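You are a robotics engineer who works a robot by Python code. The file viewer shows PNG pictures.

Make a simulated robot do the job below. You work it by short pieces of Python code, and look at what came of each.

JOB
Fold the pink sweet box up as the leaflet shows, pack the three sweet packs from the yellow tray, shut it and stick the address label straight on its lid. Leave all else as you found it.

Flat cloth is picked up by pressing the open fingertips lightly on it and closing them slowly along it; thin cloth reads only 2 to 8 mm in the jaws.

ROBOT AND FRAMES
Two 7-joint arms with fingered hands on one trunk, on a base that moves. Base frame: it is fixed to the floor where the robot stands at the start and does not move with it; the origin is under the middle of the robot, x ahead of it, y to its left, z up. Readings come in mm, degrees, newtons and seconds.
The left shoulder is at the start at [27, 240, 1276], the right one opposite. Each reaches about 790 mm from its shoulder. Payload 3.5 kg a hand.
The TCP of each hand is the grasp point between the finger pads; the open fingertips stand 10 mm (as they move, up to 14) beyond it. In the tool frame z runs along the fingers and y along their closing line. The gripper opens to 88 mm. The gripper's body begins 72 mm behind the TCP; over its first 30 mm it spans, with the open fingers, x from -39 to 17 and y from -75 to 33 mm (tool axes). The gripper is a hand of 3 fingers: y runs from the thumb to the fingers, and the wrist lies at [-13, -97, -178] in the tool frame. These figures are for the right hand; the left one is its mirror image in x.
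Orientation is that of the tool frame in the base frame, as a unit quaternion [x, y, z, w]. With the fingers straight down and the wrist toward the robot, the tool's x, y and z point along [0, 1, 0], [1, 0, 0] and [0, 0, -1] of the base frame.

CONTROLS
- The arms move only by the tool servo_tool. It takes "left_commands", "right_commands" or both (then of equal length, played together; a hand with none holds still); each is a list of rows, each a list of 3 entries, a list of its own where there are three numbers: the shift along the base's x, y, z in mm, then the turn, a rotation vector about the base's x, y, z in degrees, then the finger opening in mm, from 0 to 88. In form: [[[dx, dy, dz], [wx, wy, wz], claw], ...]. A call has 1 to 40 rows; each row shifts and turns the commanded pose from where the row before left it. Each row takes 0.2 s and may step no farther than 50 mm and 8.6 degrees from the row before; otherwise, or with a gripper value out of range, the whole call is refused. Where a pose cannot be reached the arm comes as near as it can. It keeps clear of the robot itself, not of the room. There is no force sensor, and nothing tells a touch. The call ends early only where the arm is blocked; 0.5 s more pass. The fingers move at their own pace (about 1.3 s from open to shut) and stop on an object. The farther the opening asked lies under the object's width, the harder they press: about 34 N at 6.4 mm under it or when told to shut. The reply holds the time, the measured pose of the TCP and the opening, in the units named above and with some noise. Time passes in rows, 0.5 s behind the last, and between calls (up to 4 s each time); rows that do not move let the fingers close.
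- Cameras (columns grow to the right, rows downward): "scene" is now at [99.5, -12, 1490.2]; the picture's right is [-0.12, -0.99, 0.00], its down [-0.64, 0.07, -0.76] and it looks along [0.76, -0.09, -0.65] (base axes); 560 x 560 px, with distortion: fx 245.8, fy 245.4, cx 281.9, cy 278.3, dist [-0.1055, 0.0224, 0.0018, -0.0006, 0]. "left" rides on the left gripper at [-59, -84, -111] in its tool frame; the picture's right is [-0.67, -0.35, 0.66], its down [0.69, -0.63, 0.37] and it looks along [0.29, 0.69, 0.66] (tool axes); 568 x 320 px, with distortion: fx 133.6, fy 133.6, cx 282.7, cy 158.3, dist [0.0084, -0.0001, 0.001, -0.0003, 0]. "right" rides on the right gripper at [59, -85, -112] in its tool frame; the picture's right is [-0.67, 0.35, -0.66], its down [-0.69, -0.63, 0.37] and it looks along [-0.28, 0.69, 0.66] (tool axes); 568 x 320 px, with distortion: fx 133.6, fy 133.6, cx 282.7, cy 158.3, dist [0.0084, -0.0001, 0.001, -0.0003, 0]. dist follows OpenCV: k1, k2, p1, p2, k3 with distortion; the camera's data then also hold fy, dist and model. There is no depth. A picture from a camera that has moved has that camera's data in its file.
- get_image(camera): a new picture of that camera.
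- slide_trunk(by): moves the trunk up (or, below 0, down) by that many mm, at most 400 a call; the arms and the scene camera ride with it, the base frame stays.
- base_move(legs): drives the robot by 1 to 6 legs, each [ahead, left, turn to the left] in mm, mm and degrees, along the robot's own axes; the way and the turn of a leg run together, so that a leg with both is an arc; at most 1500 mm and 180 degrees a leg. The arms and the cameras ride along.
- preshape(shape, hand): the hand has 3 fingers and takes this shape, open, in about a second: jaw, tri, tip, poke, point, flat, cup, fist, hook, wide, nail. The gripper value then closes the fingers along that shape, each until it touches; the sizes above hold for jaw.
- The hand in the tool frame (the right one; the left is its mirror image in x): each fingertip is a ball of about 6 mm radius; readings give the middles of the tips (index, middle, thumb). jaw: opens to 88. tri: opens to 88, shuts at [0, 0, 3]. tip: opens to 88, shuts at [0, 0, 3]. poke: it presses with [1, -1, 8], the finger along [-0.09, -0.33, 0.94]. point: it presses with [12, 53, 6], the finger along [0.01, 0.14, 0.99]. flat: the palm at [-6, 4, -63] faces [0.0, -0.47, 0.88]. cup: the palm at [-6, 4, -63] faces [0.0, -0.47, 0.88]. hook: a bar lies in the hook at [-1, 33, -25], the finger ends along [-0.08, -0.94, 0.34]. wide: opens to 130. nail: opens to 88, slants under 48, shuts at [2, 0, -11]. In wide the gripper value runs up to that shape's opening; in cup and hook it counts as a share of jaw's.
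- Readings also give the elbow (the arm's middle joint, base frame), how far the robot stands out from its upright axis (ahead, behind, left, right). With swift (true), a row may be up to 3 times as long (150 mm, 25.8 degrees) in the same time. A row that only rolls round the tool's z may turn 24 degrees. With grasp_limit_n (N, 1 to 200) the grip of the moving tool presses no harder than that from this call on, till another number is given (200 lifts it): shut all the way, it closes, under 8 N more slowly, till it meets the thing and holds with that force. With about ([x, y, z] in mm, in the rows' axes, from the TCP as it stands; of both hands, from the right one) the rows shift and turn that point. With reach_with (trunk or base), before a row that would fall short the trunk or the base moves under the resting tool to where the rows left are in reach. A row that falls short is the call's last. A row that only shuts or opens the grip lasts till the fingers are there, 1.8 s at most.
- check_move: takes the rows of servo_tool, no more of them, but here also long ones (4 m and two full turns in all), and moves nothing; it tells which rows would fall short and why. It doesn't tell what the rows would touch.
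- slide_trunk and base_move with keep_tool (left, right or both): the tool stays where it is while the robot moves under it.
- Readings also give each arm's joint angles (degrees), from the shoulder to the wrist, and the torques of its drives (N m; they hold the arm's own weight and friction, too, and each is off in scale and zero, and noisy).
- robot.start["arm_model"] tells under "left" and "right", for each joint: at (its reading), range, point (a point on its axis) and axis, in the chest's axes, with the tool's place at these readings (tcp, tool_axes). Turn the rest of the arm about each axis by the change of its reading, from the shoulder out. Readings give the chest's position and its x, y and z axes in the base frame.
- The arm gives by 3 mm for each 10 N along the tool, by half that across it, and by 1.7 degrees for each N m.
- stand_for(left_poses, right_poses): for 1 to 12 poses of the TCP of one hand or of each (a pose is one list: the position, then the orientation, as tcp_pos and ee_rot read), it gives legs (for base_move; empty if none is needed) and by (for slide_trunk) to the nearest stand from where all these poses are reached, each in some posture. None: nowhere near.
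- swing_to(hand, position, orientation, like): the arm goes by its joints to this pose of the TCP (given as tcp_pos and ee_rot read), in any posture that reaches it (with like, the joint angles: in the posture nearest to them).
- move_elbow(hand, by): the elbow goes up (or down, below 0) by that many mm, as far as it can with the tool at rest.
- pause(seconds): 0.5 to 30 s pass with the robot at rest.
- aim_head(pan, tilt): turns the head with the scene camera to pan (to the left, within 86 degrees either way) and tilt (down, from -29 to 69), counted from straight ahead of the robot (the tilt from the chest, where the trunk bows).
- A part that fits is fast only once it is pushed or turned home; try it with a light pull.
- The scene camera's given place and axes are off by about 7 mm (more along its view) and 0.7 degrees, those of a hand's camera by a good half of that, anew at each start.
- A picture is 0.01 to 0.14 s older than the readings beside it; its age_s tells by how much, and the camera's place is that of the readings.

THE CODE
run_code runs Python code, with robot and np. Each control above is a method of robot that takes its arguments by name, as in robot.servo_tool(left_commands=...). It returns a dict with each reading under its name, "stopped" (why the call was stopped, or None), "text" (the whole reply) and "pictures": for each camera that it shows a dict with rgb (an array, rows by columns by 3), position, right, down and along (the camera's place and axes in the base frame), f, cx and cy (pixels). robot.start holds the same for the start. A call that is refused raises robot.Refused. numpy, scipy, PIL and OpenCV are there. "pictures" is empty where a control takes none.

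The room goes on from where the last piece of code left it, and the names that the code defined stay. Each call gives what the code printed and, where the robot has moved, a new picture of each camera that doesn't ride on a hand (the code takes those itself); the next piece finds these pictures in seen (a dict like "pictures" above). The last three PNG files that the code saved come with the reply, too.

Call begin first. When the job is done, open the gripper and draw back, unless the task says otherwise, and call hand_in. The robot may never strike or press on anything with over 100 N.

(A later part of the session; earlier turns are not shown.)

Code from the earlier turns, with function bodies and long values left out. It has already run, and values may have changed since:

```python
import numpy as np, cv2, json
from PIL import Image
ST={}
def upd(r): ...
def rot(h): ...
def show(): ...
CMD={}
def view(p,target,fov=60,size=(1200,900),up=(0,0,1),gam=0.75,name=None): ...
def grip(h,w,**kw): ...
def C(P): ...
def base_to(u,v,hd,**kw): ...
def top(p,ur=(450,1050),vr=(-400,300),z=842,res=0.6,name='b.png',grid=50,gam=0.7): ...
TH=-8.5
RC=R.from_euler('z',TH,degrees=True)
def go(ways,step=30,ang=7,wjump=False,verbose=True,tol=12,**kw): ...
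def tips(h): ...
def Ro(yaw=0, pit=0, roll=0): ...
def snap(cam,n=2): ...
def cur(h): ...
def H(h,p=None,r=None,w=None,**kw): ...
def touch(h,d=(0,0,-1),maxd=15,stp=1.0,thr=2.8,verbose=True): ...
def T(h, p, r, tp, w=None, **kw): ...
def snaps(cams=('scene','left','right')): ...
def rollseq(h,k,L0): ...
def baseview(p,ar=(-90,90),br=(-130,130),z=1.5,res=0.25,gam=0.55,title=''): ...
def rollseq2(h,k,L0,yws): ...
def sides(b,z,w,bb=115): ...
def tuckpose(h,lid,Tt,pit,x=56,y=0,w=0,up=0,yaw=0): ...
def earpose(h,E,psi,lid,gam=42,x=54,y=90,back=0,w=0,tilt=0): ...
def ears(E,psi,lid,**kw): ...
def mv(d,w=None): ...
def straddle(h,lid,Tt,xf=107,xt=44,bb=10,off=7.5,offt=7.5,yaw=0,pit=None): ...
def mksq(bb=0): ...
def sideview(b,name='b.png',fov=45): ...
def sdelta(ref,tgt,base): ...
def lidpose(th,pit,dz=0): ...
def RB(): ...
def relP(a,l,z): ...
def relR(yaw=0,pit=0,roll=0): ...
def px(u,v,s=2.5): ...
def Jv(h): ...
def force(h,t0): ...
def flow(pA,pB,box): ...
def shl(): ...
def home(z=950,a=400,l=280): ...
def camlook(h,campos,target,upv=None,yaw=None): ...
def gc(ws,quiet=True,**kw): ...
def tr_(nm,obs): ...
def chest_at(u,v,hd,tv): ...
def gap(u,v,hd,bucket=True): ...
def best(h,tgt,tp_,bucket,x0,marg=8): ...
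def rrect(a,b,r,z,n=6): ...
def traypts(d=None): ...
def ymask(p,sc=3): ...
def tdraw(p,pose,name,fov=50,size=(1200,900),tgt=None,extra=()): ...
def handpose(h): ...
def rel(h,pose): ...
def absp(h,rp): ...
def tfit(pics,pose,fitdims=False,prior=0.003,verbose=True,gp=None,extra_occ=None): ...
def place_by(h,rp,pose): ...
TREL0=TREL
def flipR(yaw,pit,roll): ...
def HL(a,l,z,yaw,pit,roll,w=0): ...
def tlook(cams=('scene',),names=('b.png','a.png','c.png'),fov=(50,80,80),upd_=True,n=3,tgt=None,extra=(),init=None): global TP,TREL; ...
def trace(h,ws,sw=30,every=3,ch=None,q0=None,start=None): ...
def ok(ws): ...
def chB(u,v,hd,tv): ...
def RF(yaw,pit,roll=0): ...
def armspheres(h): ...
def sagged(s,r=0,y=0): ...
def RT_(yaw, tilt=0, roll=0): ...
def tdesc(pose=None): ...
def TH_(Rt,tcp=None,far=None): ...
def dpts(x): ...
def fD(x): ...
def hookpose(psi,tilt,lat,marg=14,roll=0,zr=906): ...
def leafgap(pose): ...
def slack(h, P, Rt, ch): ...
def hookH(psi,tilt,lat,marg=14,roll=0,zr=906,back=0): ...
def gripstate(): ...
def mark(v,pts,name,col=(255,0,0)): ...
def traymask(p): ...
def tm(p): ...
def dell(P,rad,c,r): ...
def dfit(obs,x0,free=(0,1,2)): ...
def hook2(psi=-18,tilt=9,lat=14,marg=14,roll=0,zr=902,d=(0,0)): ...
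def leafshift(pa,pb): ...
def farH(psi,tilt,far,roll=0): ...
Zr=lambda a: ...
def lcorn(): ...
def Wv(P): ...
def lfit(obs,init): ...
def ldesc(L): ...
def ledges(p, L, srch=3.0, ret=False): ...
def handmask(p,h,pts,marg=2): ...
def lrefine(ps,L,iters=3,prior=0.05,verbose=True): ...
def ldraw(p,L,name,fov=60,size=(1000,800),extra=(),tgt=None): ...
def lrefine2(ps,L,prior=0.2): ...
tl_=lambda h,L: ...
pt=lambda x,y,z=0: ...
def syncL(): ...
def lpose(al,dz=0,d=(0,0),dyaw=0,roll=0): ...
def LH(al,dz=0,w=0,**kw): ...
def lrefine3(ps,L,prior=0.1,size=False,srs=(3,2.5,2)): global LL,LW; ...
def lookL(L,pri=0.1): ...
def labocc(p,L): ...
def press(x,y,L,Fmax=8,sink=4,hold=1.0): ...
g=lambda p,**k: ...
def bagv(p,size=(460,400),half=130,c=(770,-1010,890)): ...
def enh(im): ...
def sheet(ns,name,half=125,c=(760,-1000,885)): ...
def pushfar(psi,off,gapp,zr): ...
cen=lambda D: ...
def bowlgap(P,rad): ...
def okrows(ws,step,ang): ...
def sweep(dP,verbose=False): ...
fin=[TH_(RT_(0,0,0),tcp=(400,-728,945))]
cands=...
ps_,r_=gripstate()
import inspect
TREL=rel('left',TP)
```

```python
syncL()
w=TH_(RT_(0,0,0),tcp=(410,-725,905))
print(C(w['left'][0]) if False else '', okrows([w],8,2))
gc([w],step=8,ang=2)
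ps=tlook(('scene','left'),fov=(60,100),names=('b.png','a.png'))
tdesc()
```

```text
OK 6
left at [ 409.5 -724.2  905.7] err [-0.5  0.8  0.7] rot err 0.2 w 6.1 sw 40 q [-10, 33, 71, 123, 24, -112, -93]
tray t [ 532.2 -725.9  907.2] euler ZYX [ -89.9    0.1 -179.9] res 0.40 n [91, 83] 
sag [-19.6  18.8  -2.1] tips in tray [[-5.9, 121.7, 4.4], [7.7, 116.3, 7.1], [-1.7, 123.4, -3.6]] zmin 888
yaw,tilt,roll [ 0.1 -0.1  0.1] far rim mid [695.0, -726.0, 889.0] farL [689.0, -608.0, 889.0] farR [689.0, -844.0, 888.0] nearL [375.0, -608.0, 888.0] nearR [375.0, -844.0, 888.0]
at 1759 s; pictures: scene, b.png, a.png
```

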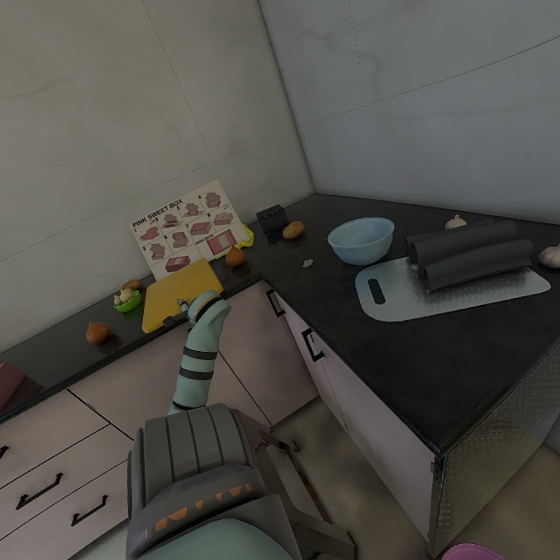

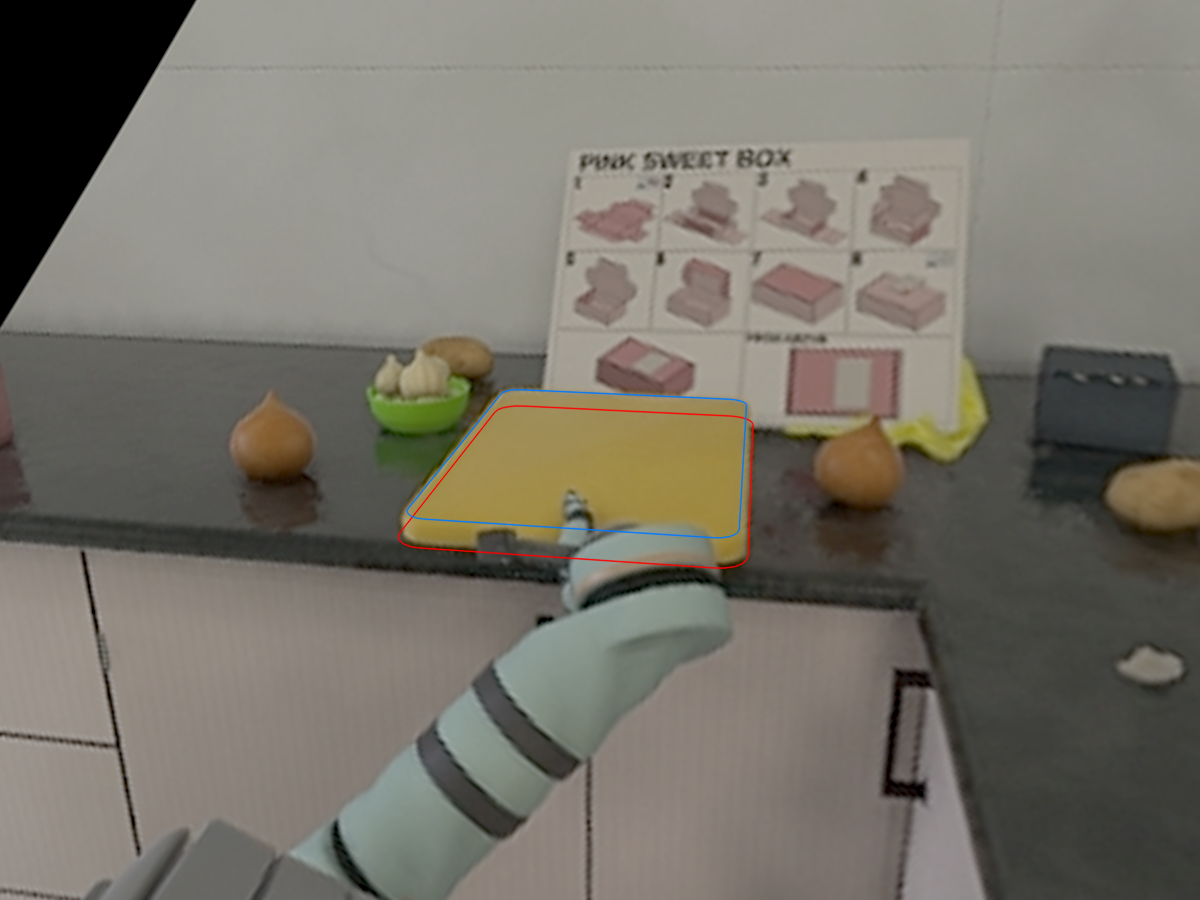

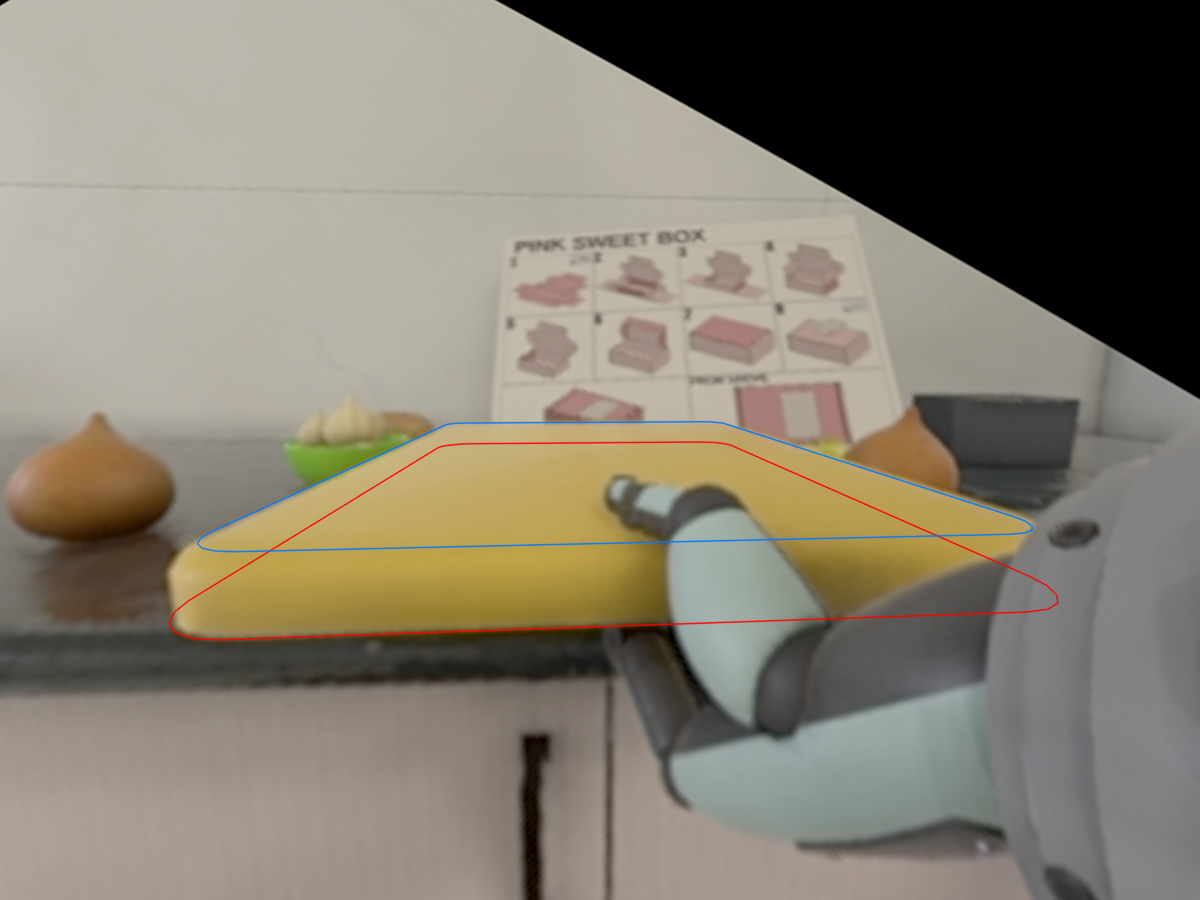

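```python
t0=np.array(ST['left_joint torques'])
for z in (885,872,868,865):
    gc([TH_(RT_(0,0.2,0),tcp=(415,-725,z))],step=5,ang=2)
    print(force('left',t0).round(1))
ps=tlook(('scene','left'),fov=(60,100),names=('b.png','a.png'),upd_=False)
tdesc()
```

```text
left at [ 415.4 -724.3  887. ] err [0.4 0.7 2. ] rot err 0.4 w 6.1 sw 42 q [-11, 31, 68, 121, 20, -108, -92]
[-1.5 -0.2 -0.3]
left at [ 415.  -725.8  873.8] err [ 0.  -0.8  1.8] rot err 0.4 w 6.1 sw 43 q [-12, 30, 67, 120, 19, -106, -91]
[-1.2  0.3  0.1]
left at [ 416.  -725.1  868.4] err [ 1.  -0.1  0.4] rot err 0.4 w 6.2 sw 43 q [-12, 30, 66, 120, 18, -105, -90]
[-1.9 -0.1 -0.2]
left at [ 415.4 -725.1  864.6] err [ 0.4 -0.1 -0.4] rot err 0.4 w 6.5 sw 43 q [-12, 30, 66, 120, 18, -105, -90]
[-2.4  0.3 -0.4]
tray t [ 536.5 -720.6  868.7] euler ZYX [ -86.4    0.5 -179.7] res 0.54 n [96, 88] 
sag [-19.4  15.4  -0.9] tips in tray [[-6.9, 119.8, 6.7], [3.1, 116.8, 8.3], [-3.0, 121.8, -1.3]] zmin 848
yaw,tilt,roll [ 3.6 -0.3  0.5] far rim mid [699.0, -710.0, 851.0] farL [686.0, -593.0, 852.0] farR [701.0, -828.0, 850.0] nearL [373.0, -612.0, 850.0] nearR [387.0, -848.0, 848.0]
at 1763 s; pictures: scene, b.png, a.png
```

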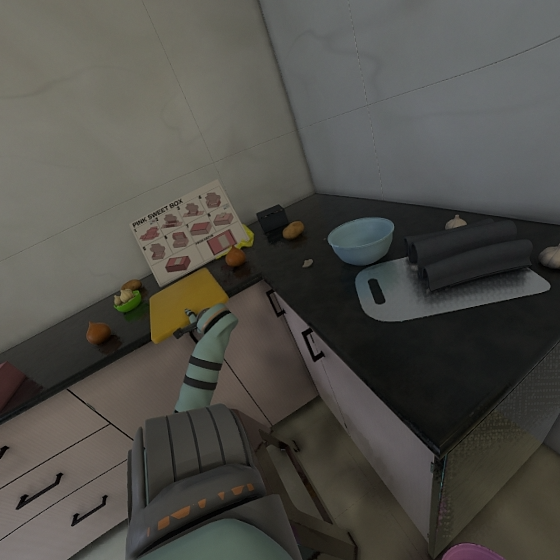

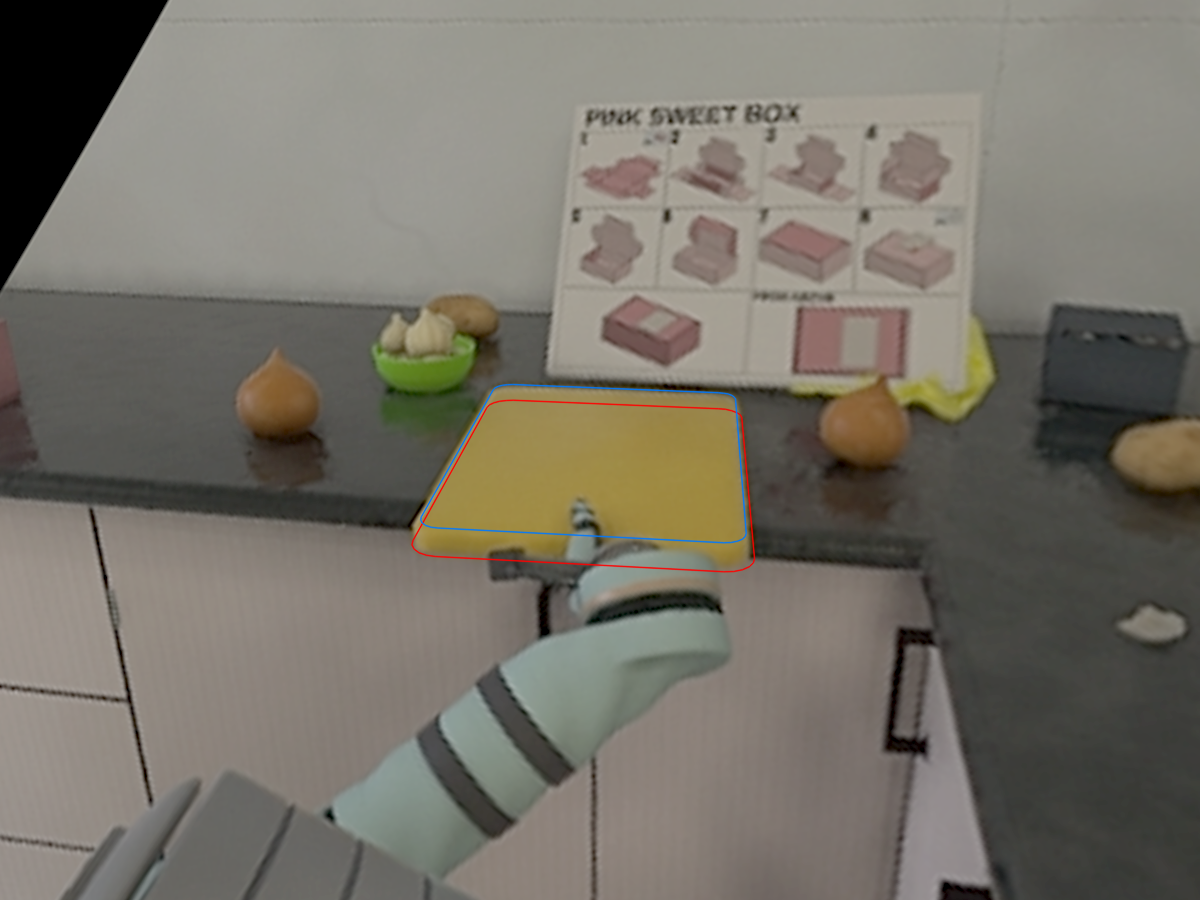

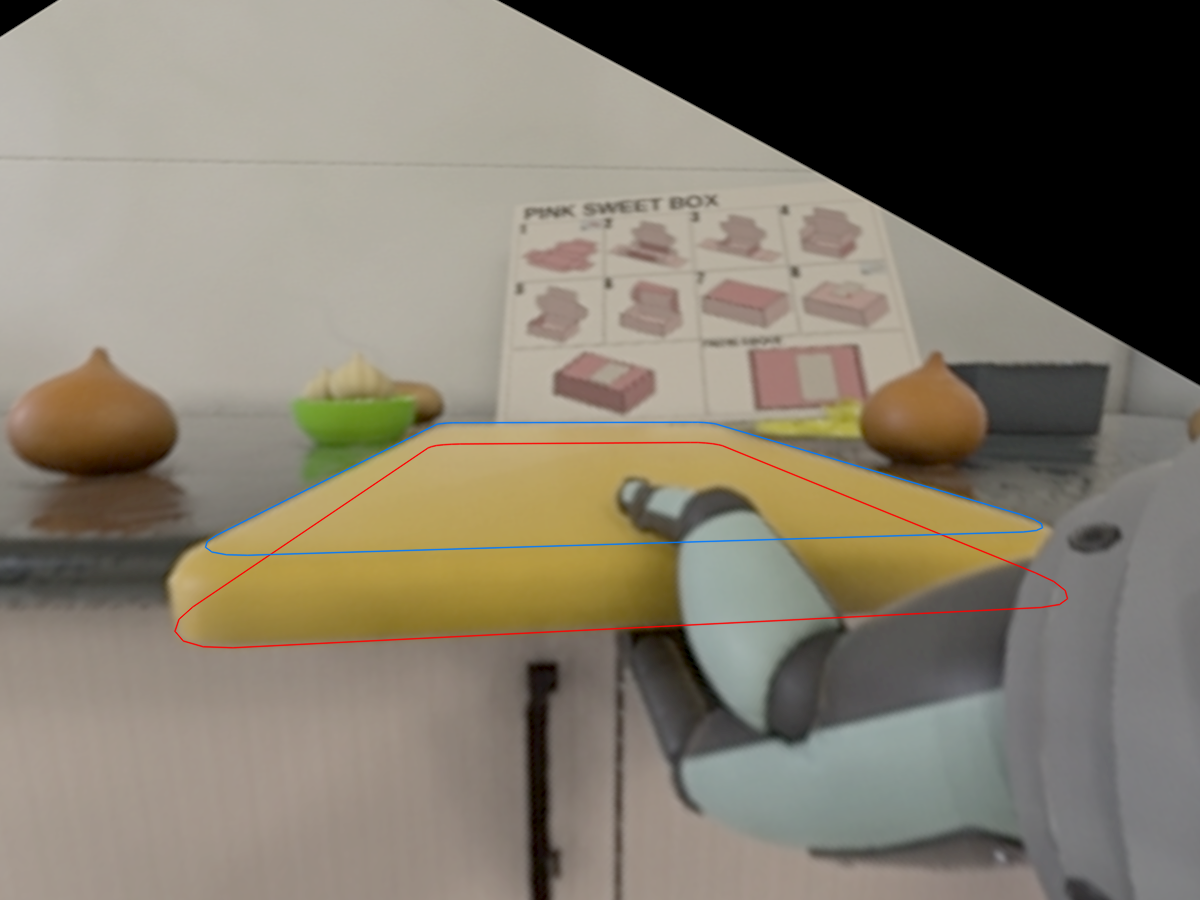

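```python
go([H('left',w=20)],verbose=False);go([H('left',w=50)])
print(tips('left').round(1))
ps=[snap('scene',3),snap('left',3)]
TP=tfit(ps,TP);tdesc()
tdraw(ps[0],TP,'b.png',fov=60);tdraw(ps[1],TP,'a.png',fov=100)
print((RC.inv()*rot('left')).as_matrix().round(2), (RC.inv()*RF(0,92)).as_matrix().round(2))
```

```text
left at [ 415.7 -725.2  864.2] err [ 0.7 -0.2 -0.8] rot err 0.4 w 48.0 sw 43 q [-12, 30, 66, 120, 18, -104, -90]
[[ 427.4 -716.8  837.5]
 [ 430.5 -730.8  837.5]
 [ 407.4 -726.3  893.8]]
tray t [ 537.8 -720.7  868.6] euler ZYX [ -86.8   -0.  -179.5] res 0.46 n [96, 75] 
yaw,tilt,roll [ 3.2 -0.5 -0. ] far rim mid [700.0, -712.0, 851.0] farL [688.0, -594.0, 851.0] farR [701.0, -830.0, 851.0] nearL [375.0, -612.0, 848.0] nearR [388.0, -847.0, 848.0]
[[ 0.3  0.3  0.9]
 [-0.9  0.1  0.3]
 [ 0.  -0.9  0.3]] [[-0.  0.  1.]
 [-1. -0. -0.]
 [ 0. -1.  0.]]
at 1766 s; pictures: scene, b.png, a.png
```

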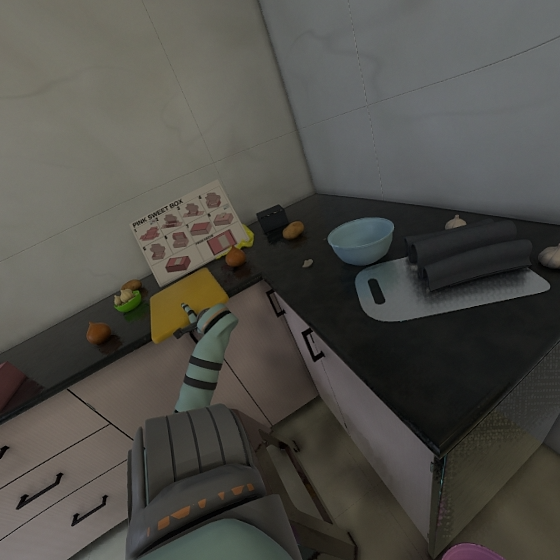

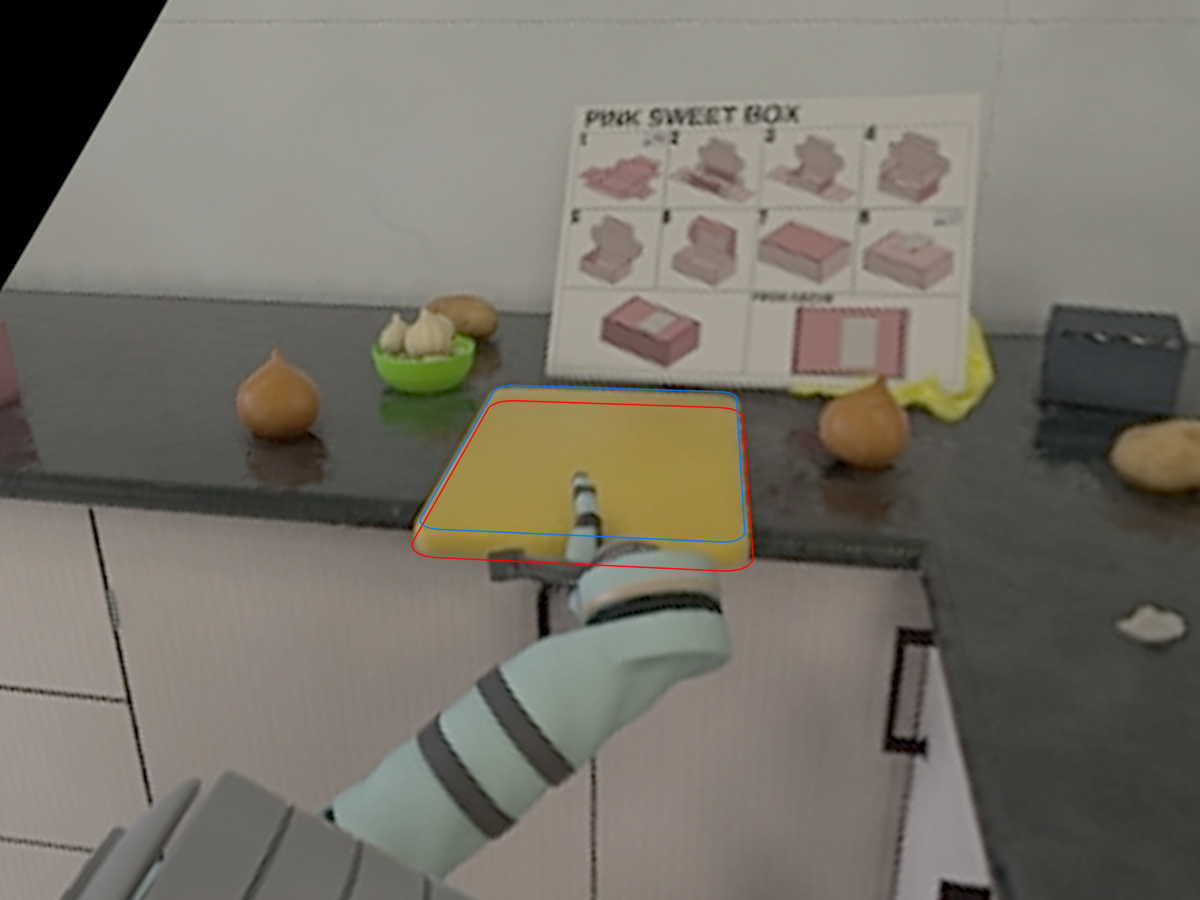

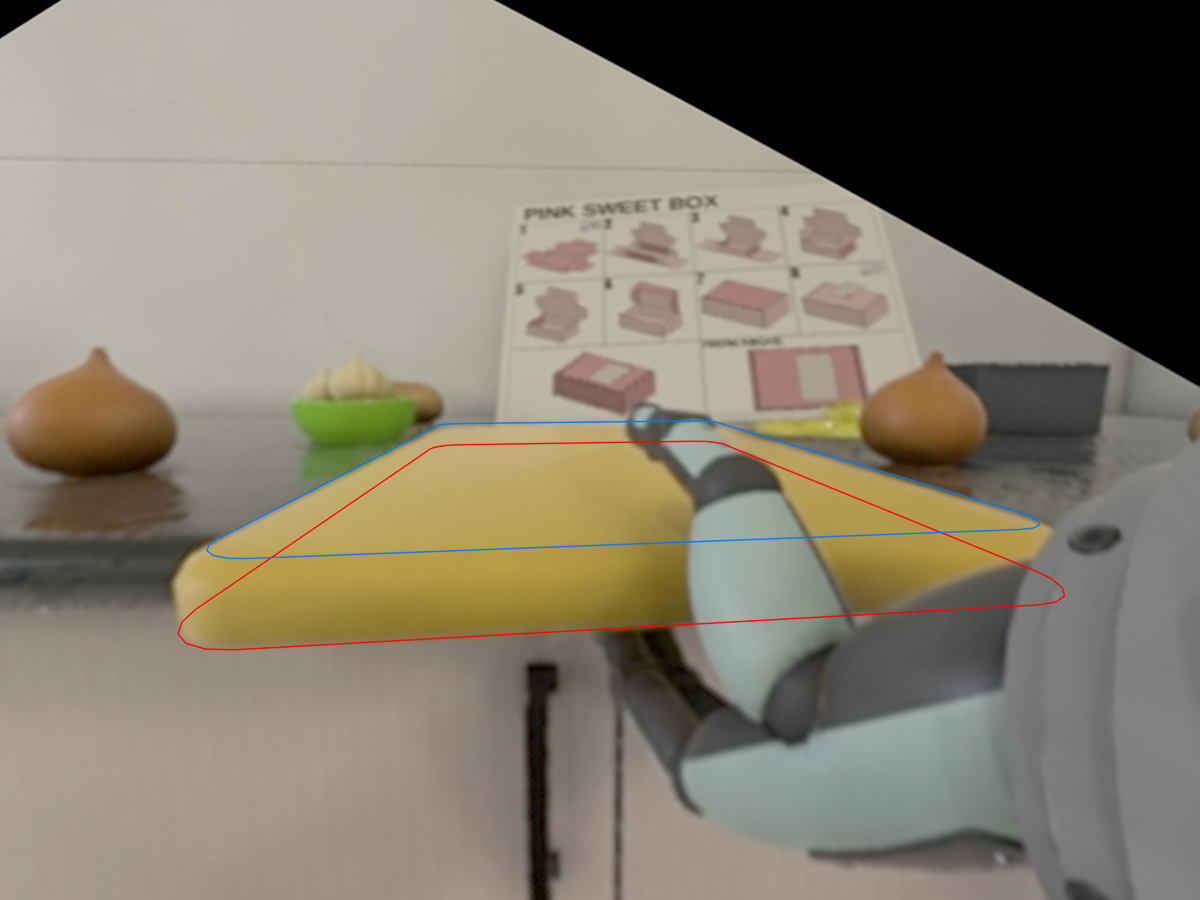

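```python
tgt=TP[0].apply([0,118.5,0])+TP[1];tgt[2]=867.5;print(tgt)
w=H('left',tgt,RF(3.2,91),50)
print(okrows([w],5,3))
gc([w],step=5,ang=3)
print(tips('left').round(1))
p=snap('left',3);tdraw(p,TP,'c.png',fov=100)
go([H('left',w=25)],verbose=False);grip('left',0,grasp_limit_n=200)
robot.pause(seconds=0.5);upd(robot.pause(seconds=0.5));print(ST['left_width'],tips('left').round(1))
ps=[snap('scene',3),snap('left',3)]
TP=tfit(ps,TP);tdesc()
tdraw(ps[0],TP,'b.png',fov=60);tdraw(ps[1],TP,'a.png',fov=100)
```

```text
[ 419.5 -727.3  867.5]
OK 8
left at [ 420.2 -727.3  867.9] err [ 0.7 -0.   0.4] rot err 0.4 w 48.6 sw 42 q [-16, 33, 80, 121, 54, -112, -104]
[[ 424.8 -722.   836.9]
 [ 424.1 -736.5  838.5]
 [ 421.7 -726.2  898.6]]
0.1 [[ 423.2 -722.7  861.2]
 [ 422.4 -738.8  860.4]
 [ 422.3 -726.9  871.3]]
tray t [ 535.  -721.4  870.4] euler ZYX [-86.5  -0.2 179.9] res 0.26 n [65, 92] 
yaw,tilt,roll [ 3.5  0.1 -0.2] far rim mid [697.0, -712.0, 851.0] farL [684.0, -594.0, 851.0] farR [699.0, -830.0, 852.0] nearL [371.0, -613.0, 851.0] nearR [386.0, -849.0, 852.0]
at 1772 s; pictures: scene, c.png, b.png, a.png
```

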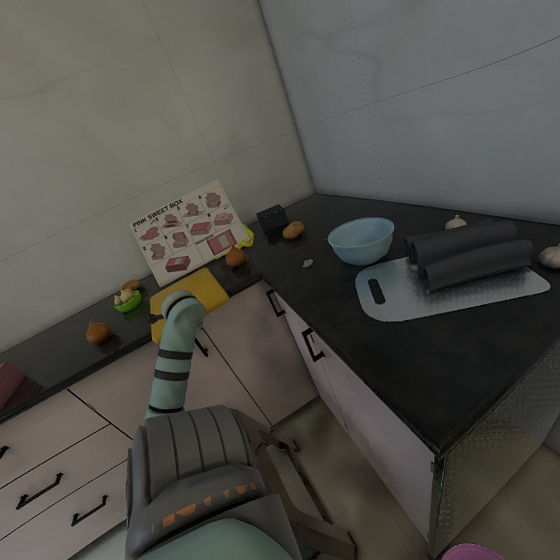

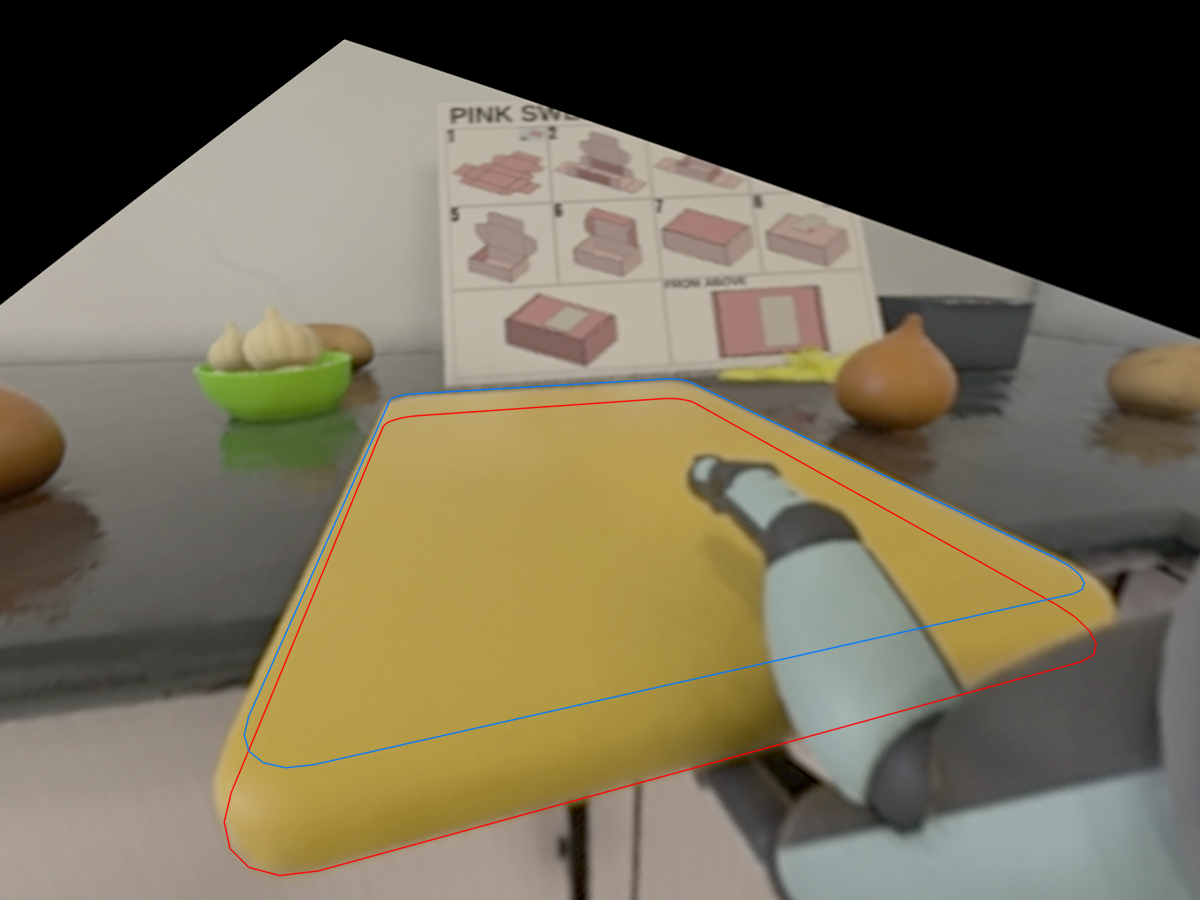

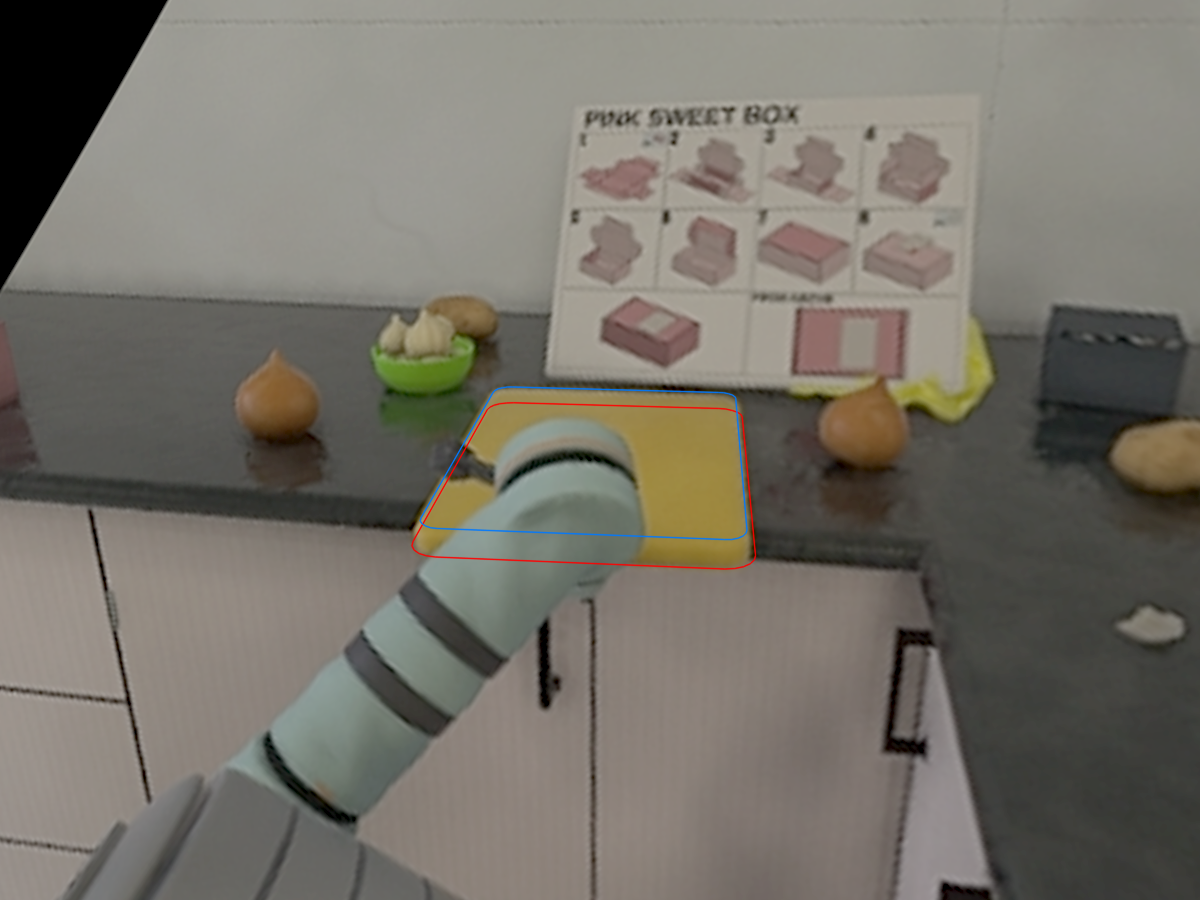

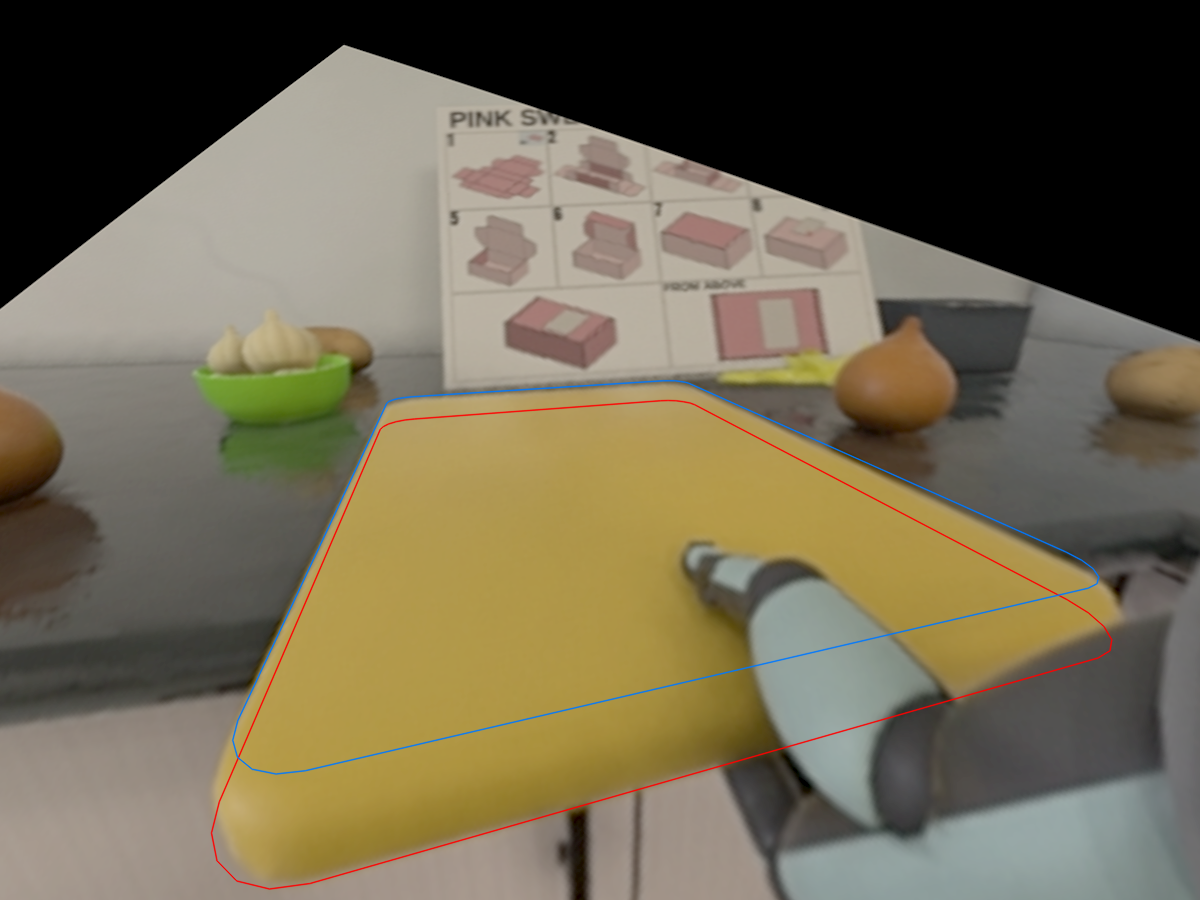

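```python
TREL=rel('left',TP);p0=cur('left')
ws=[H('left',p0+[0,0,4],RF(3.2,100),0),H('left',p0+[0,0,12],RF(3.2,109),0),H('left',p0+[-8,0,50],RF(3.2,110),0)]
print(okrows(ws,6,2.5))
gc(ws,step=6,ang=2.5)
ps=tlook(('scene','left'),fov=(60,100),names=('b.png','a.png'),init=(TP[0],TP[1]+[-8,0,48]))
tdesc();print(ST['left_width'])
```

```text
OK 15
left at [ 413.1 -727.8  915.8] err [ 1.6 -0.6 -1.7] rot err 0.2 w 0.1 sw 45 q [-18, 28, 76, 127, 30, -94, -106]
tray t [ 527.  -729.   930.6] euler ZYX [ -89.6    3.3 -174.1] res 0.27 n [93, 92] 
sag [-14.5   4.1   2.3] tips in tray [[-5.2, 110.6, 8.6], [8.8, 110.1, 9.3], [0.6, 114.6, -1.6]] zmin 889
yaw,tilt,roll [ 0.1 -5.9  3.3] far rim mid [691.0, -728.0, 928.0] farL [684.0, -610.0, 935.0] farR [686.0, -845.0, 921.0] nearL [372.0, -610.0, 903.0] nearR [374.0, -846.0, 889.0]
0.1
at 1775 s; pictures: scene, b.png, a.png
```

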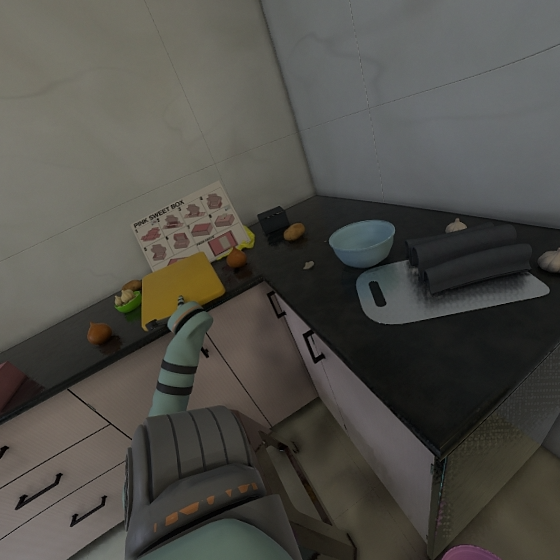

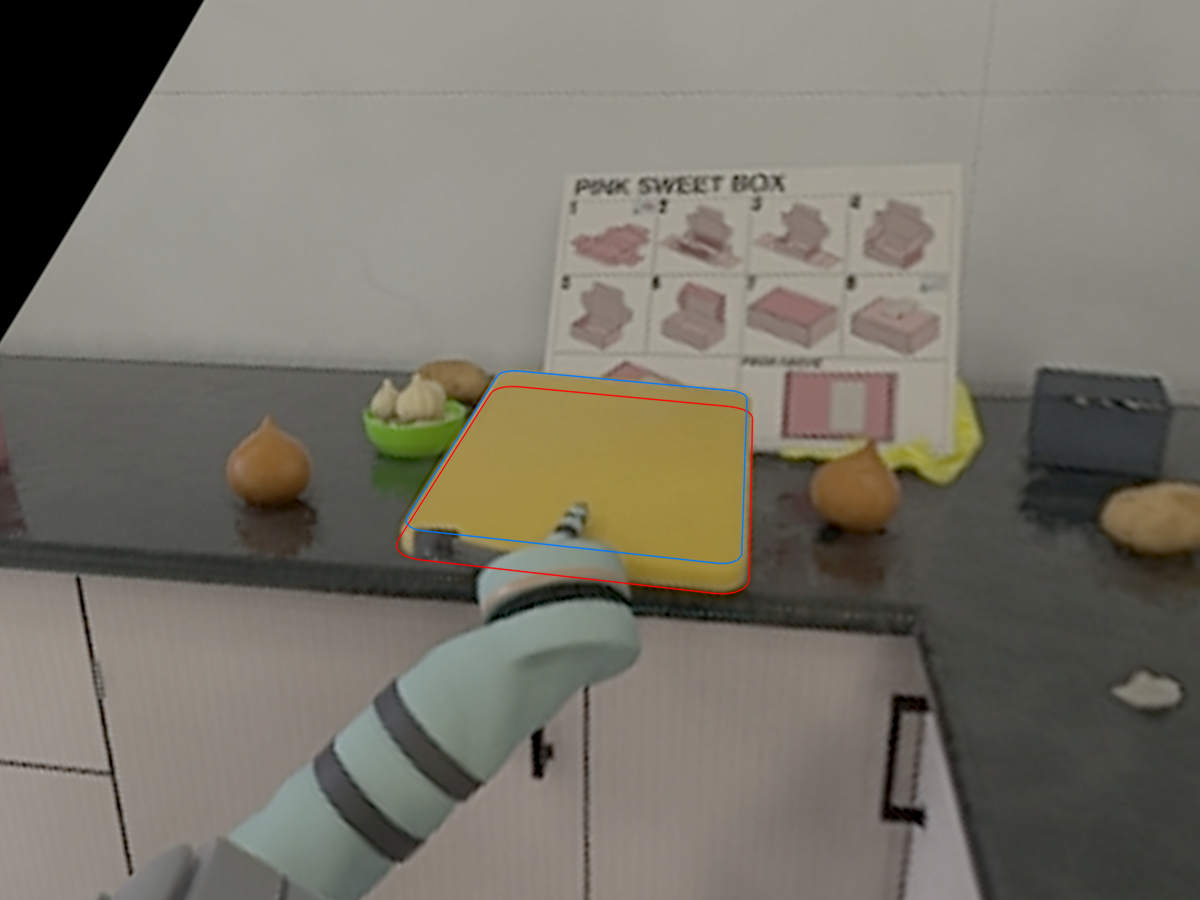

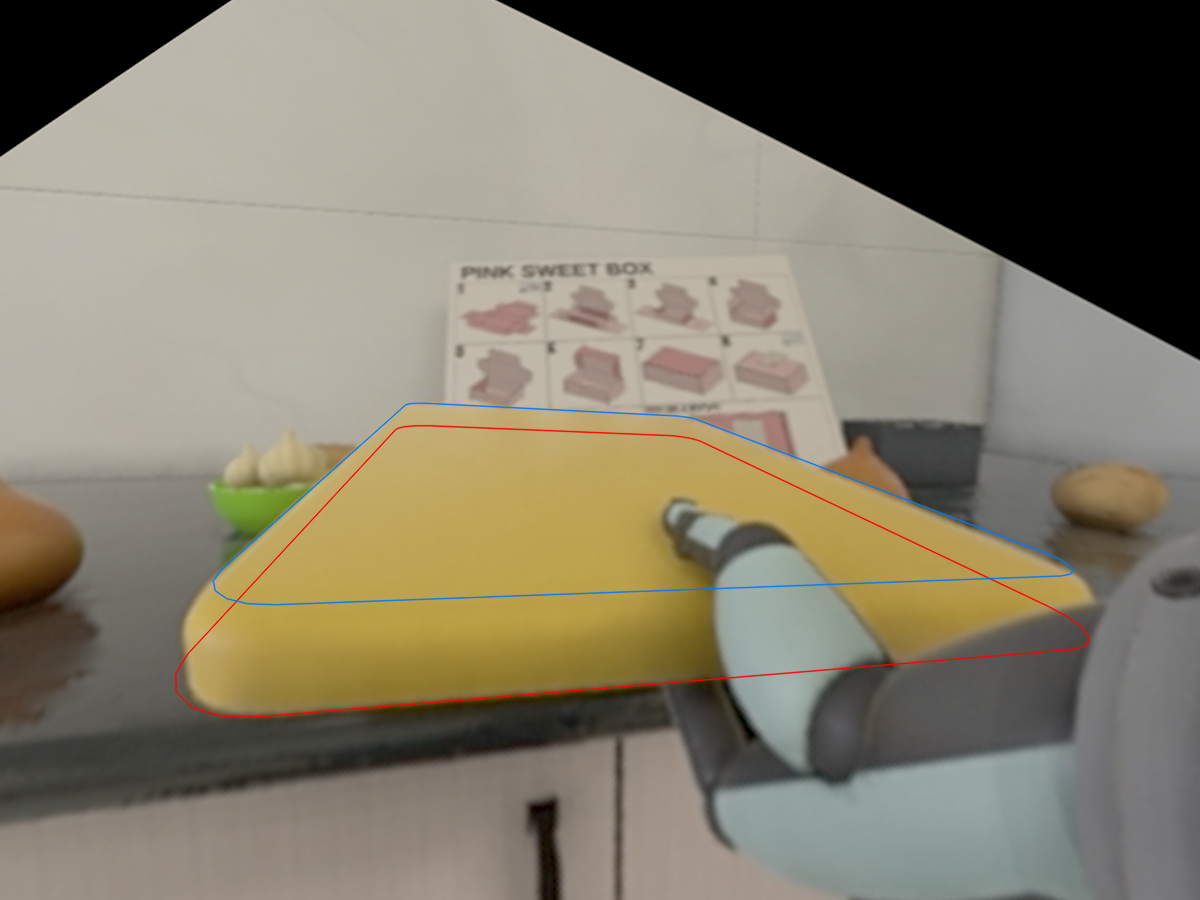

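```python
print(shl())
r=upd(robot.slide_trunk(by=170));print(r['stopped']);syncL();show();print(shl())
ps,d=gripstate();print(d);tdesc(ps)
```

```text
travel [-85.0, 369.0] chest [ 72.   1. 993.] shoulders [[108.0, 241.0, 980.0], [109.0, -238.0, 981.0]] bow 20.5 out [506.0, 255.0, 766.0, 519.0]
None
None
left [ 300.3 -780.7 1084.2] y [0.34, -0.04, -0.94] z [0.93, -0.09, 0.34] w 0.1 jaw q [-28.7, 38.4, 56.4, 122.7, 24.4, -99.9, -91.2] elb [21.4, -523.2, 996.2]
right [-789.8 -986.   896.1] y [-0.13, -0.92, 0.37] z [-0.05, -0.37, -0.93] w 21.1 jaw q [3.1, 33.4, -2.2, 126.7, 34.0, -72.4, 45.0] elb [-837.0, -568.3, 920.9]
t 1777.7 base [-428.5, -569.4, -98.4] chest [-427.6, -569.3, 1177.6]
travel [-255.0, 199.0] chest [  -0.    1. 1178.] shoulders [[38.0, 240.0, 1174.0], [39.0, -238.0, 1175.0]] bow 6.2 out [506.0, 255.0, 765.0, 476.0]
None
[0.1 0.5 0.8]
yaw,tilt,roll [-0.5 -5.8  4. ] far rim mid [691.0, -731.0, 1097.0] farL [685.0, -613.0, 1105.0] farR [685.0, -849.0, 1089.0] nearL [373.0, -611.0, 1073.0] nearR [373.0, -846.0, 1057.0]
at 1778 s; pictures: scene
```

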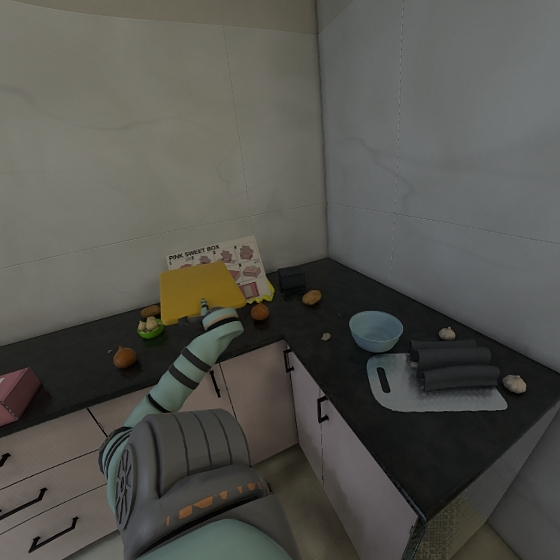

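```python
r=upd(robot.aim_head(pan=-60,tilt=40));p=snap('scene',2)
Image.fromarray((255*(p['rgb']/255.)**0.7).astype(np.uint8)).resize((1120,1120),Image.BICUBIC).save('a.png')
for a in [(-339,-627,-90),(-539,-567,-90),(-580,-540,-90),(-560,-200,-90),(-560,-200,-45),(-560,-200,0)]: print(a,gap(*a))
```

```text
(-339, -627, -90) [117.2  85.5  58.   59.5  89.7 112.  249.9 449.8 134.   96.   75.7  68.   64.2  62.   62.   62.   62.   62.   62.  141.8 118.5  96.1  75.6  58.7
  45.6  36.9  33.2  34.4  40.7  51.6  66.7  85.3 106.5 129.3 152.7 175.5 196.7 215.3 230.4 241.3 247.6 248.8 245.1 236.4 223.3 206.4 186.7 164.9
 141.8]
(-539, -567, -90) [254.6 252.  259.  264.2 294.4 240.3 317.6 517.4 336.8 269.  265.2 262.  262.  262.  262.  262.  262.  262.  262.1 228.4 214.5 196.8 176.3 153.9
 130.5 107.5  97.7  98.1 103.5 113.6 128.  146.1 166.9 189.5 212.8 235.8 257.4 276.5 292.3 304.  311.1 313.3 310.4 302.6 290.2 273.9 254.4 238.
 228.4]
(-580, -540, -90) [292.9 290.3 302.4 307.5 337.7 289.3 359.3 546.  385.8 307.3 303.5 303.  303.  303.  303.  303.  303.  303.  305.4 277.4 263.5 245.8 225.3 202.9
 179.6 156.5 134.7 126.7 132.  142.2 156.6 174.6 195.4 218.  241.4 264.4 285.9 305.  320.8 332.5 339.7 341.8 338.9 331.1 318.8 302.4 291.8 287.
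 277.4]
(-560, -200, -90) [263.  265.  406.2 429.9 466.7 547.2 685.1 885.  551.5 283.6 287.4 291.1 294.8 303.2 323.5 343.8 364.  384.3 404.6 577.  553.7 531.3 510.8 493.2
 479.4 469.9 465.3 465.6 471.  481.2 495.6 513.6 534.4 557.  580.3 603.3 624.9 644.  659.8 671.5 678.6 680.8 677.9 670.1 657.7 641.4 621.9 600.1
 577. ]
(-560, -200, -45) [176.9 212.3 486.3 518.9 556.4 593.6 694.9 841.6 669.7 232.3 259.5 286.7 313.8 341.  369.  397.3 425.5 453.8 482.1 594.6 575.9 554.5 531.7 508.3
 485.6 464.5 446.1 431.2 420.5 414.5 413.5 417.5 426.4 444.7 467.3 488.1 506.2 522.5 545.6 567.7 587.6 604.3 617.2 625.6 629.1 627.6 621.1 609.9
 594.6]
(-560, -200, 0) [245.  247.9 418.3 457.6 493.3 577.2 714.  913.1 634.  266.3 267.8 269.3 270.9 272.4 274.  308.3 342.7 377.2 411.7 604.5 581.1 558.4 537.3 519.
 504.1 493.5 487.6 486.7 490.8 499.8 513.2 530.4 551.5 574.3 597.7 620.5 641.7 661.1 677.8 690.6 698.9 702.3 700.7 694.1 682.9 667.5 648.7 627.3
 604.5]
at 1780 s; pictures: scene, a.png
```

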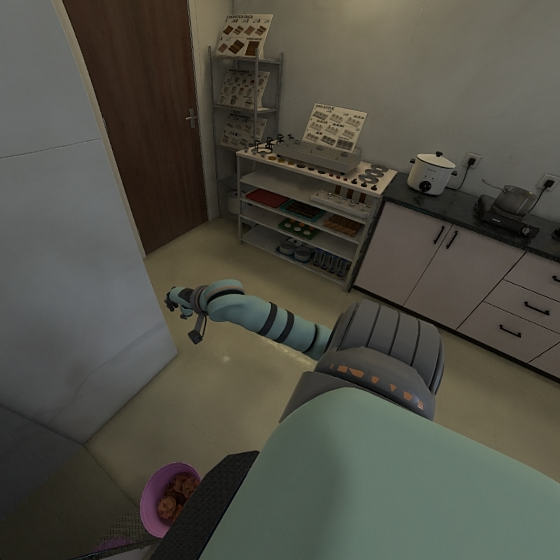

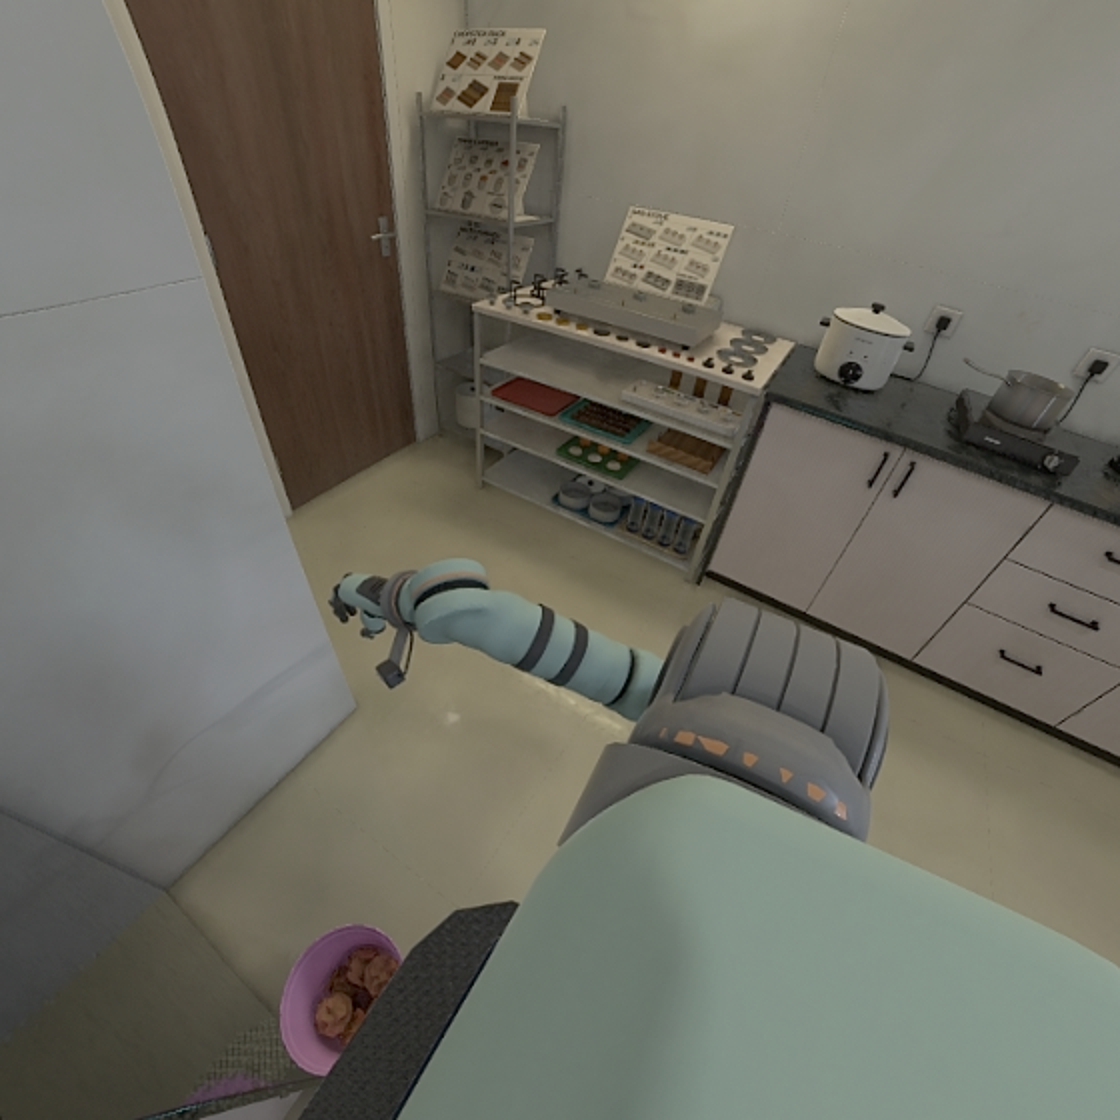

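```python
r=upd(robot.aim_head(pan=60,tilt=30))
r=upd(robot.base_move(legs=[[-60,-200,0]]));print(r['stopped']);syncL()
TP=absp('left',TREL);ps,d=gripstate();print(d,ST['left_width']);tdesc(ps)
x,y,h0=ST['robot x, y, heading'];print('base',C([x,y,0]),h0-TH)
```

```text
None
[-0.7  0.3  0.1] 0.5
yaw,tilt,roll [ 0.2 -5.   3.4] far rim mid [491.0, -664.0, 1094.0] farL [485.0, -546.0, 1100.0] farR [487.0, -781.0, 1086.0] nearL [172.0, -547.0, 1073.0] nearR [174.0, -782.0, 1059.0]
base [-535.1 -561.7    0. ] -89.3
at 1785 s; pictures: scene
```

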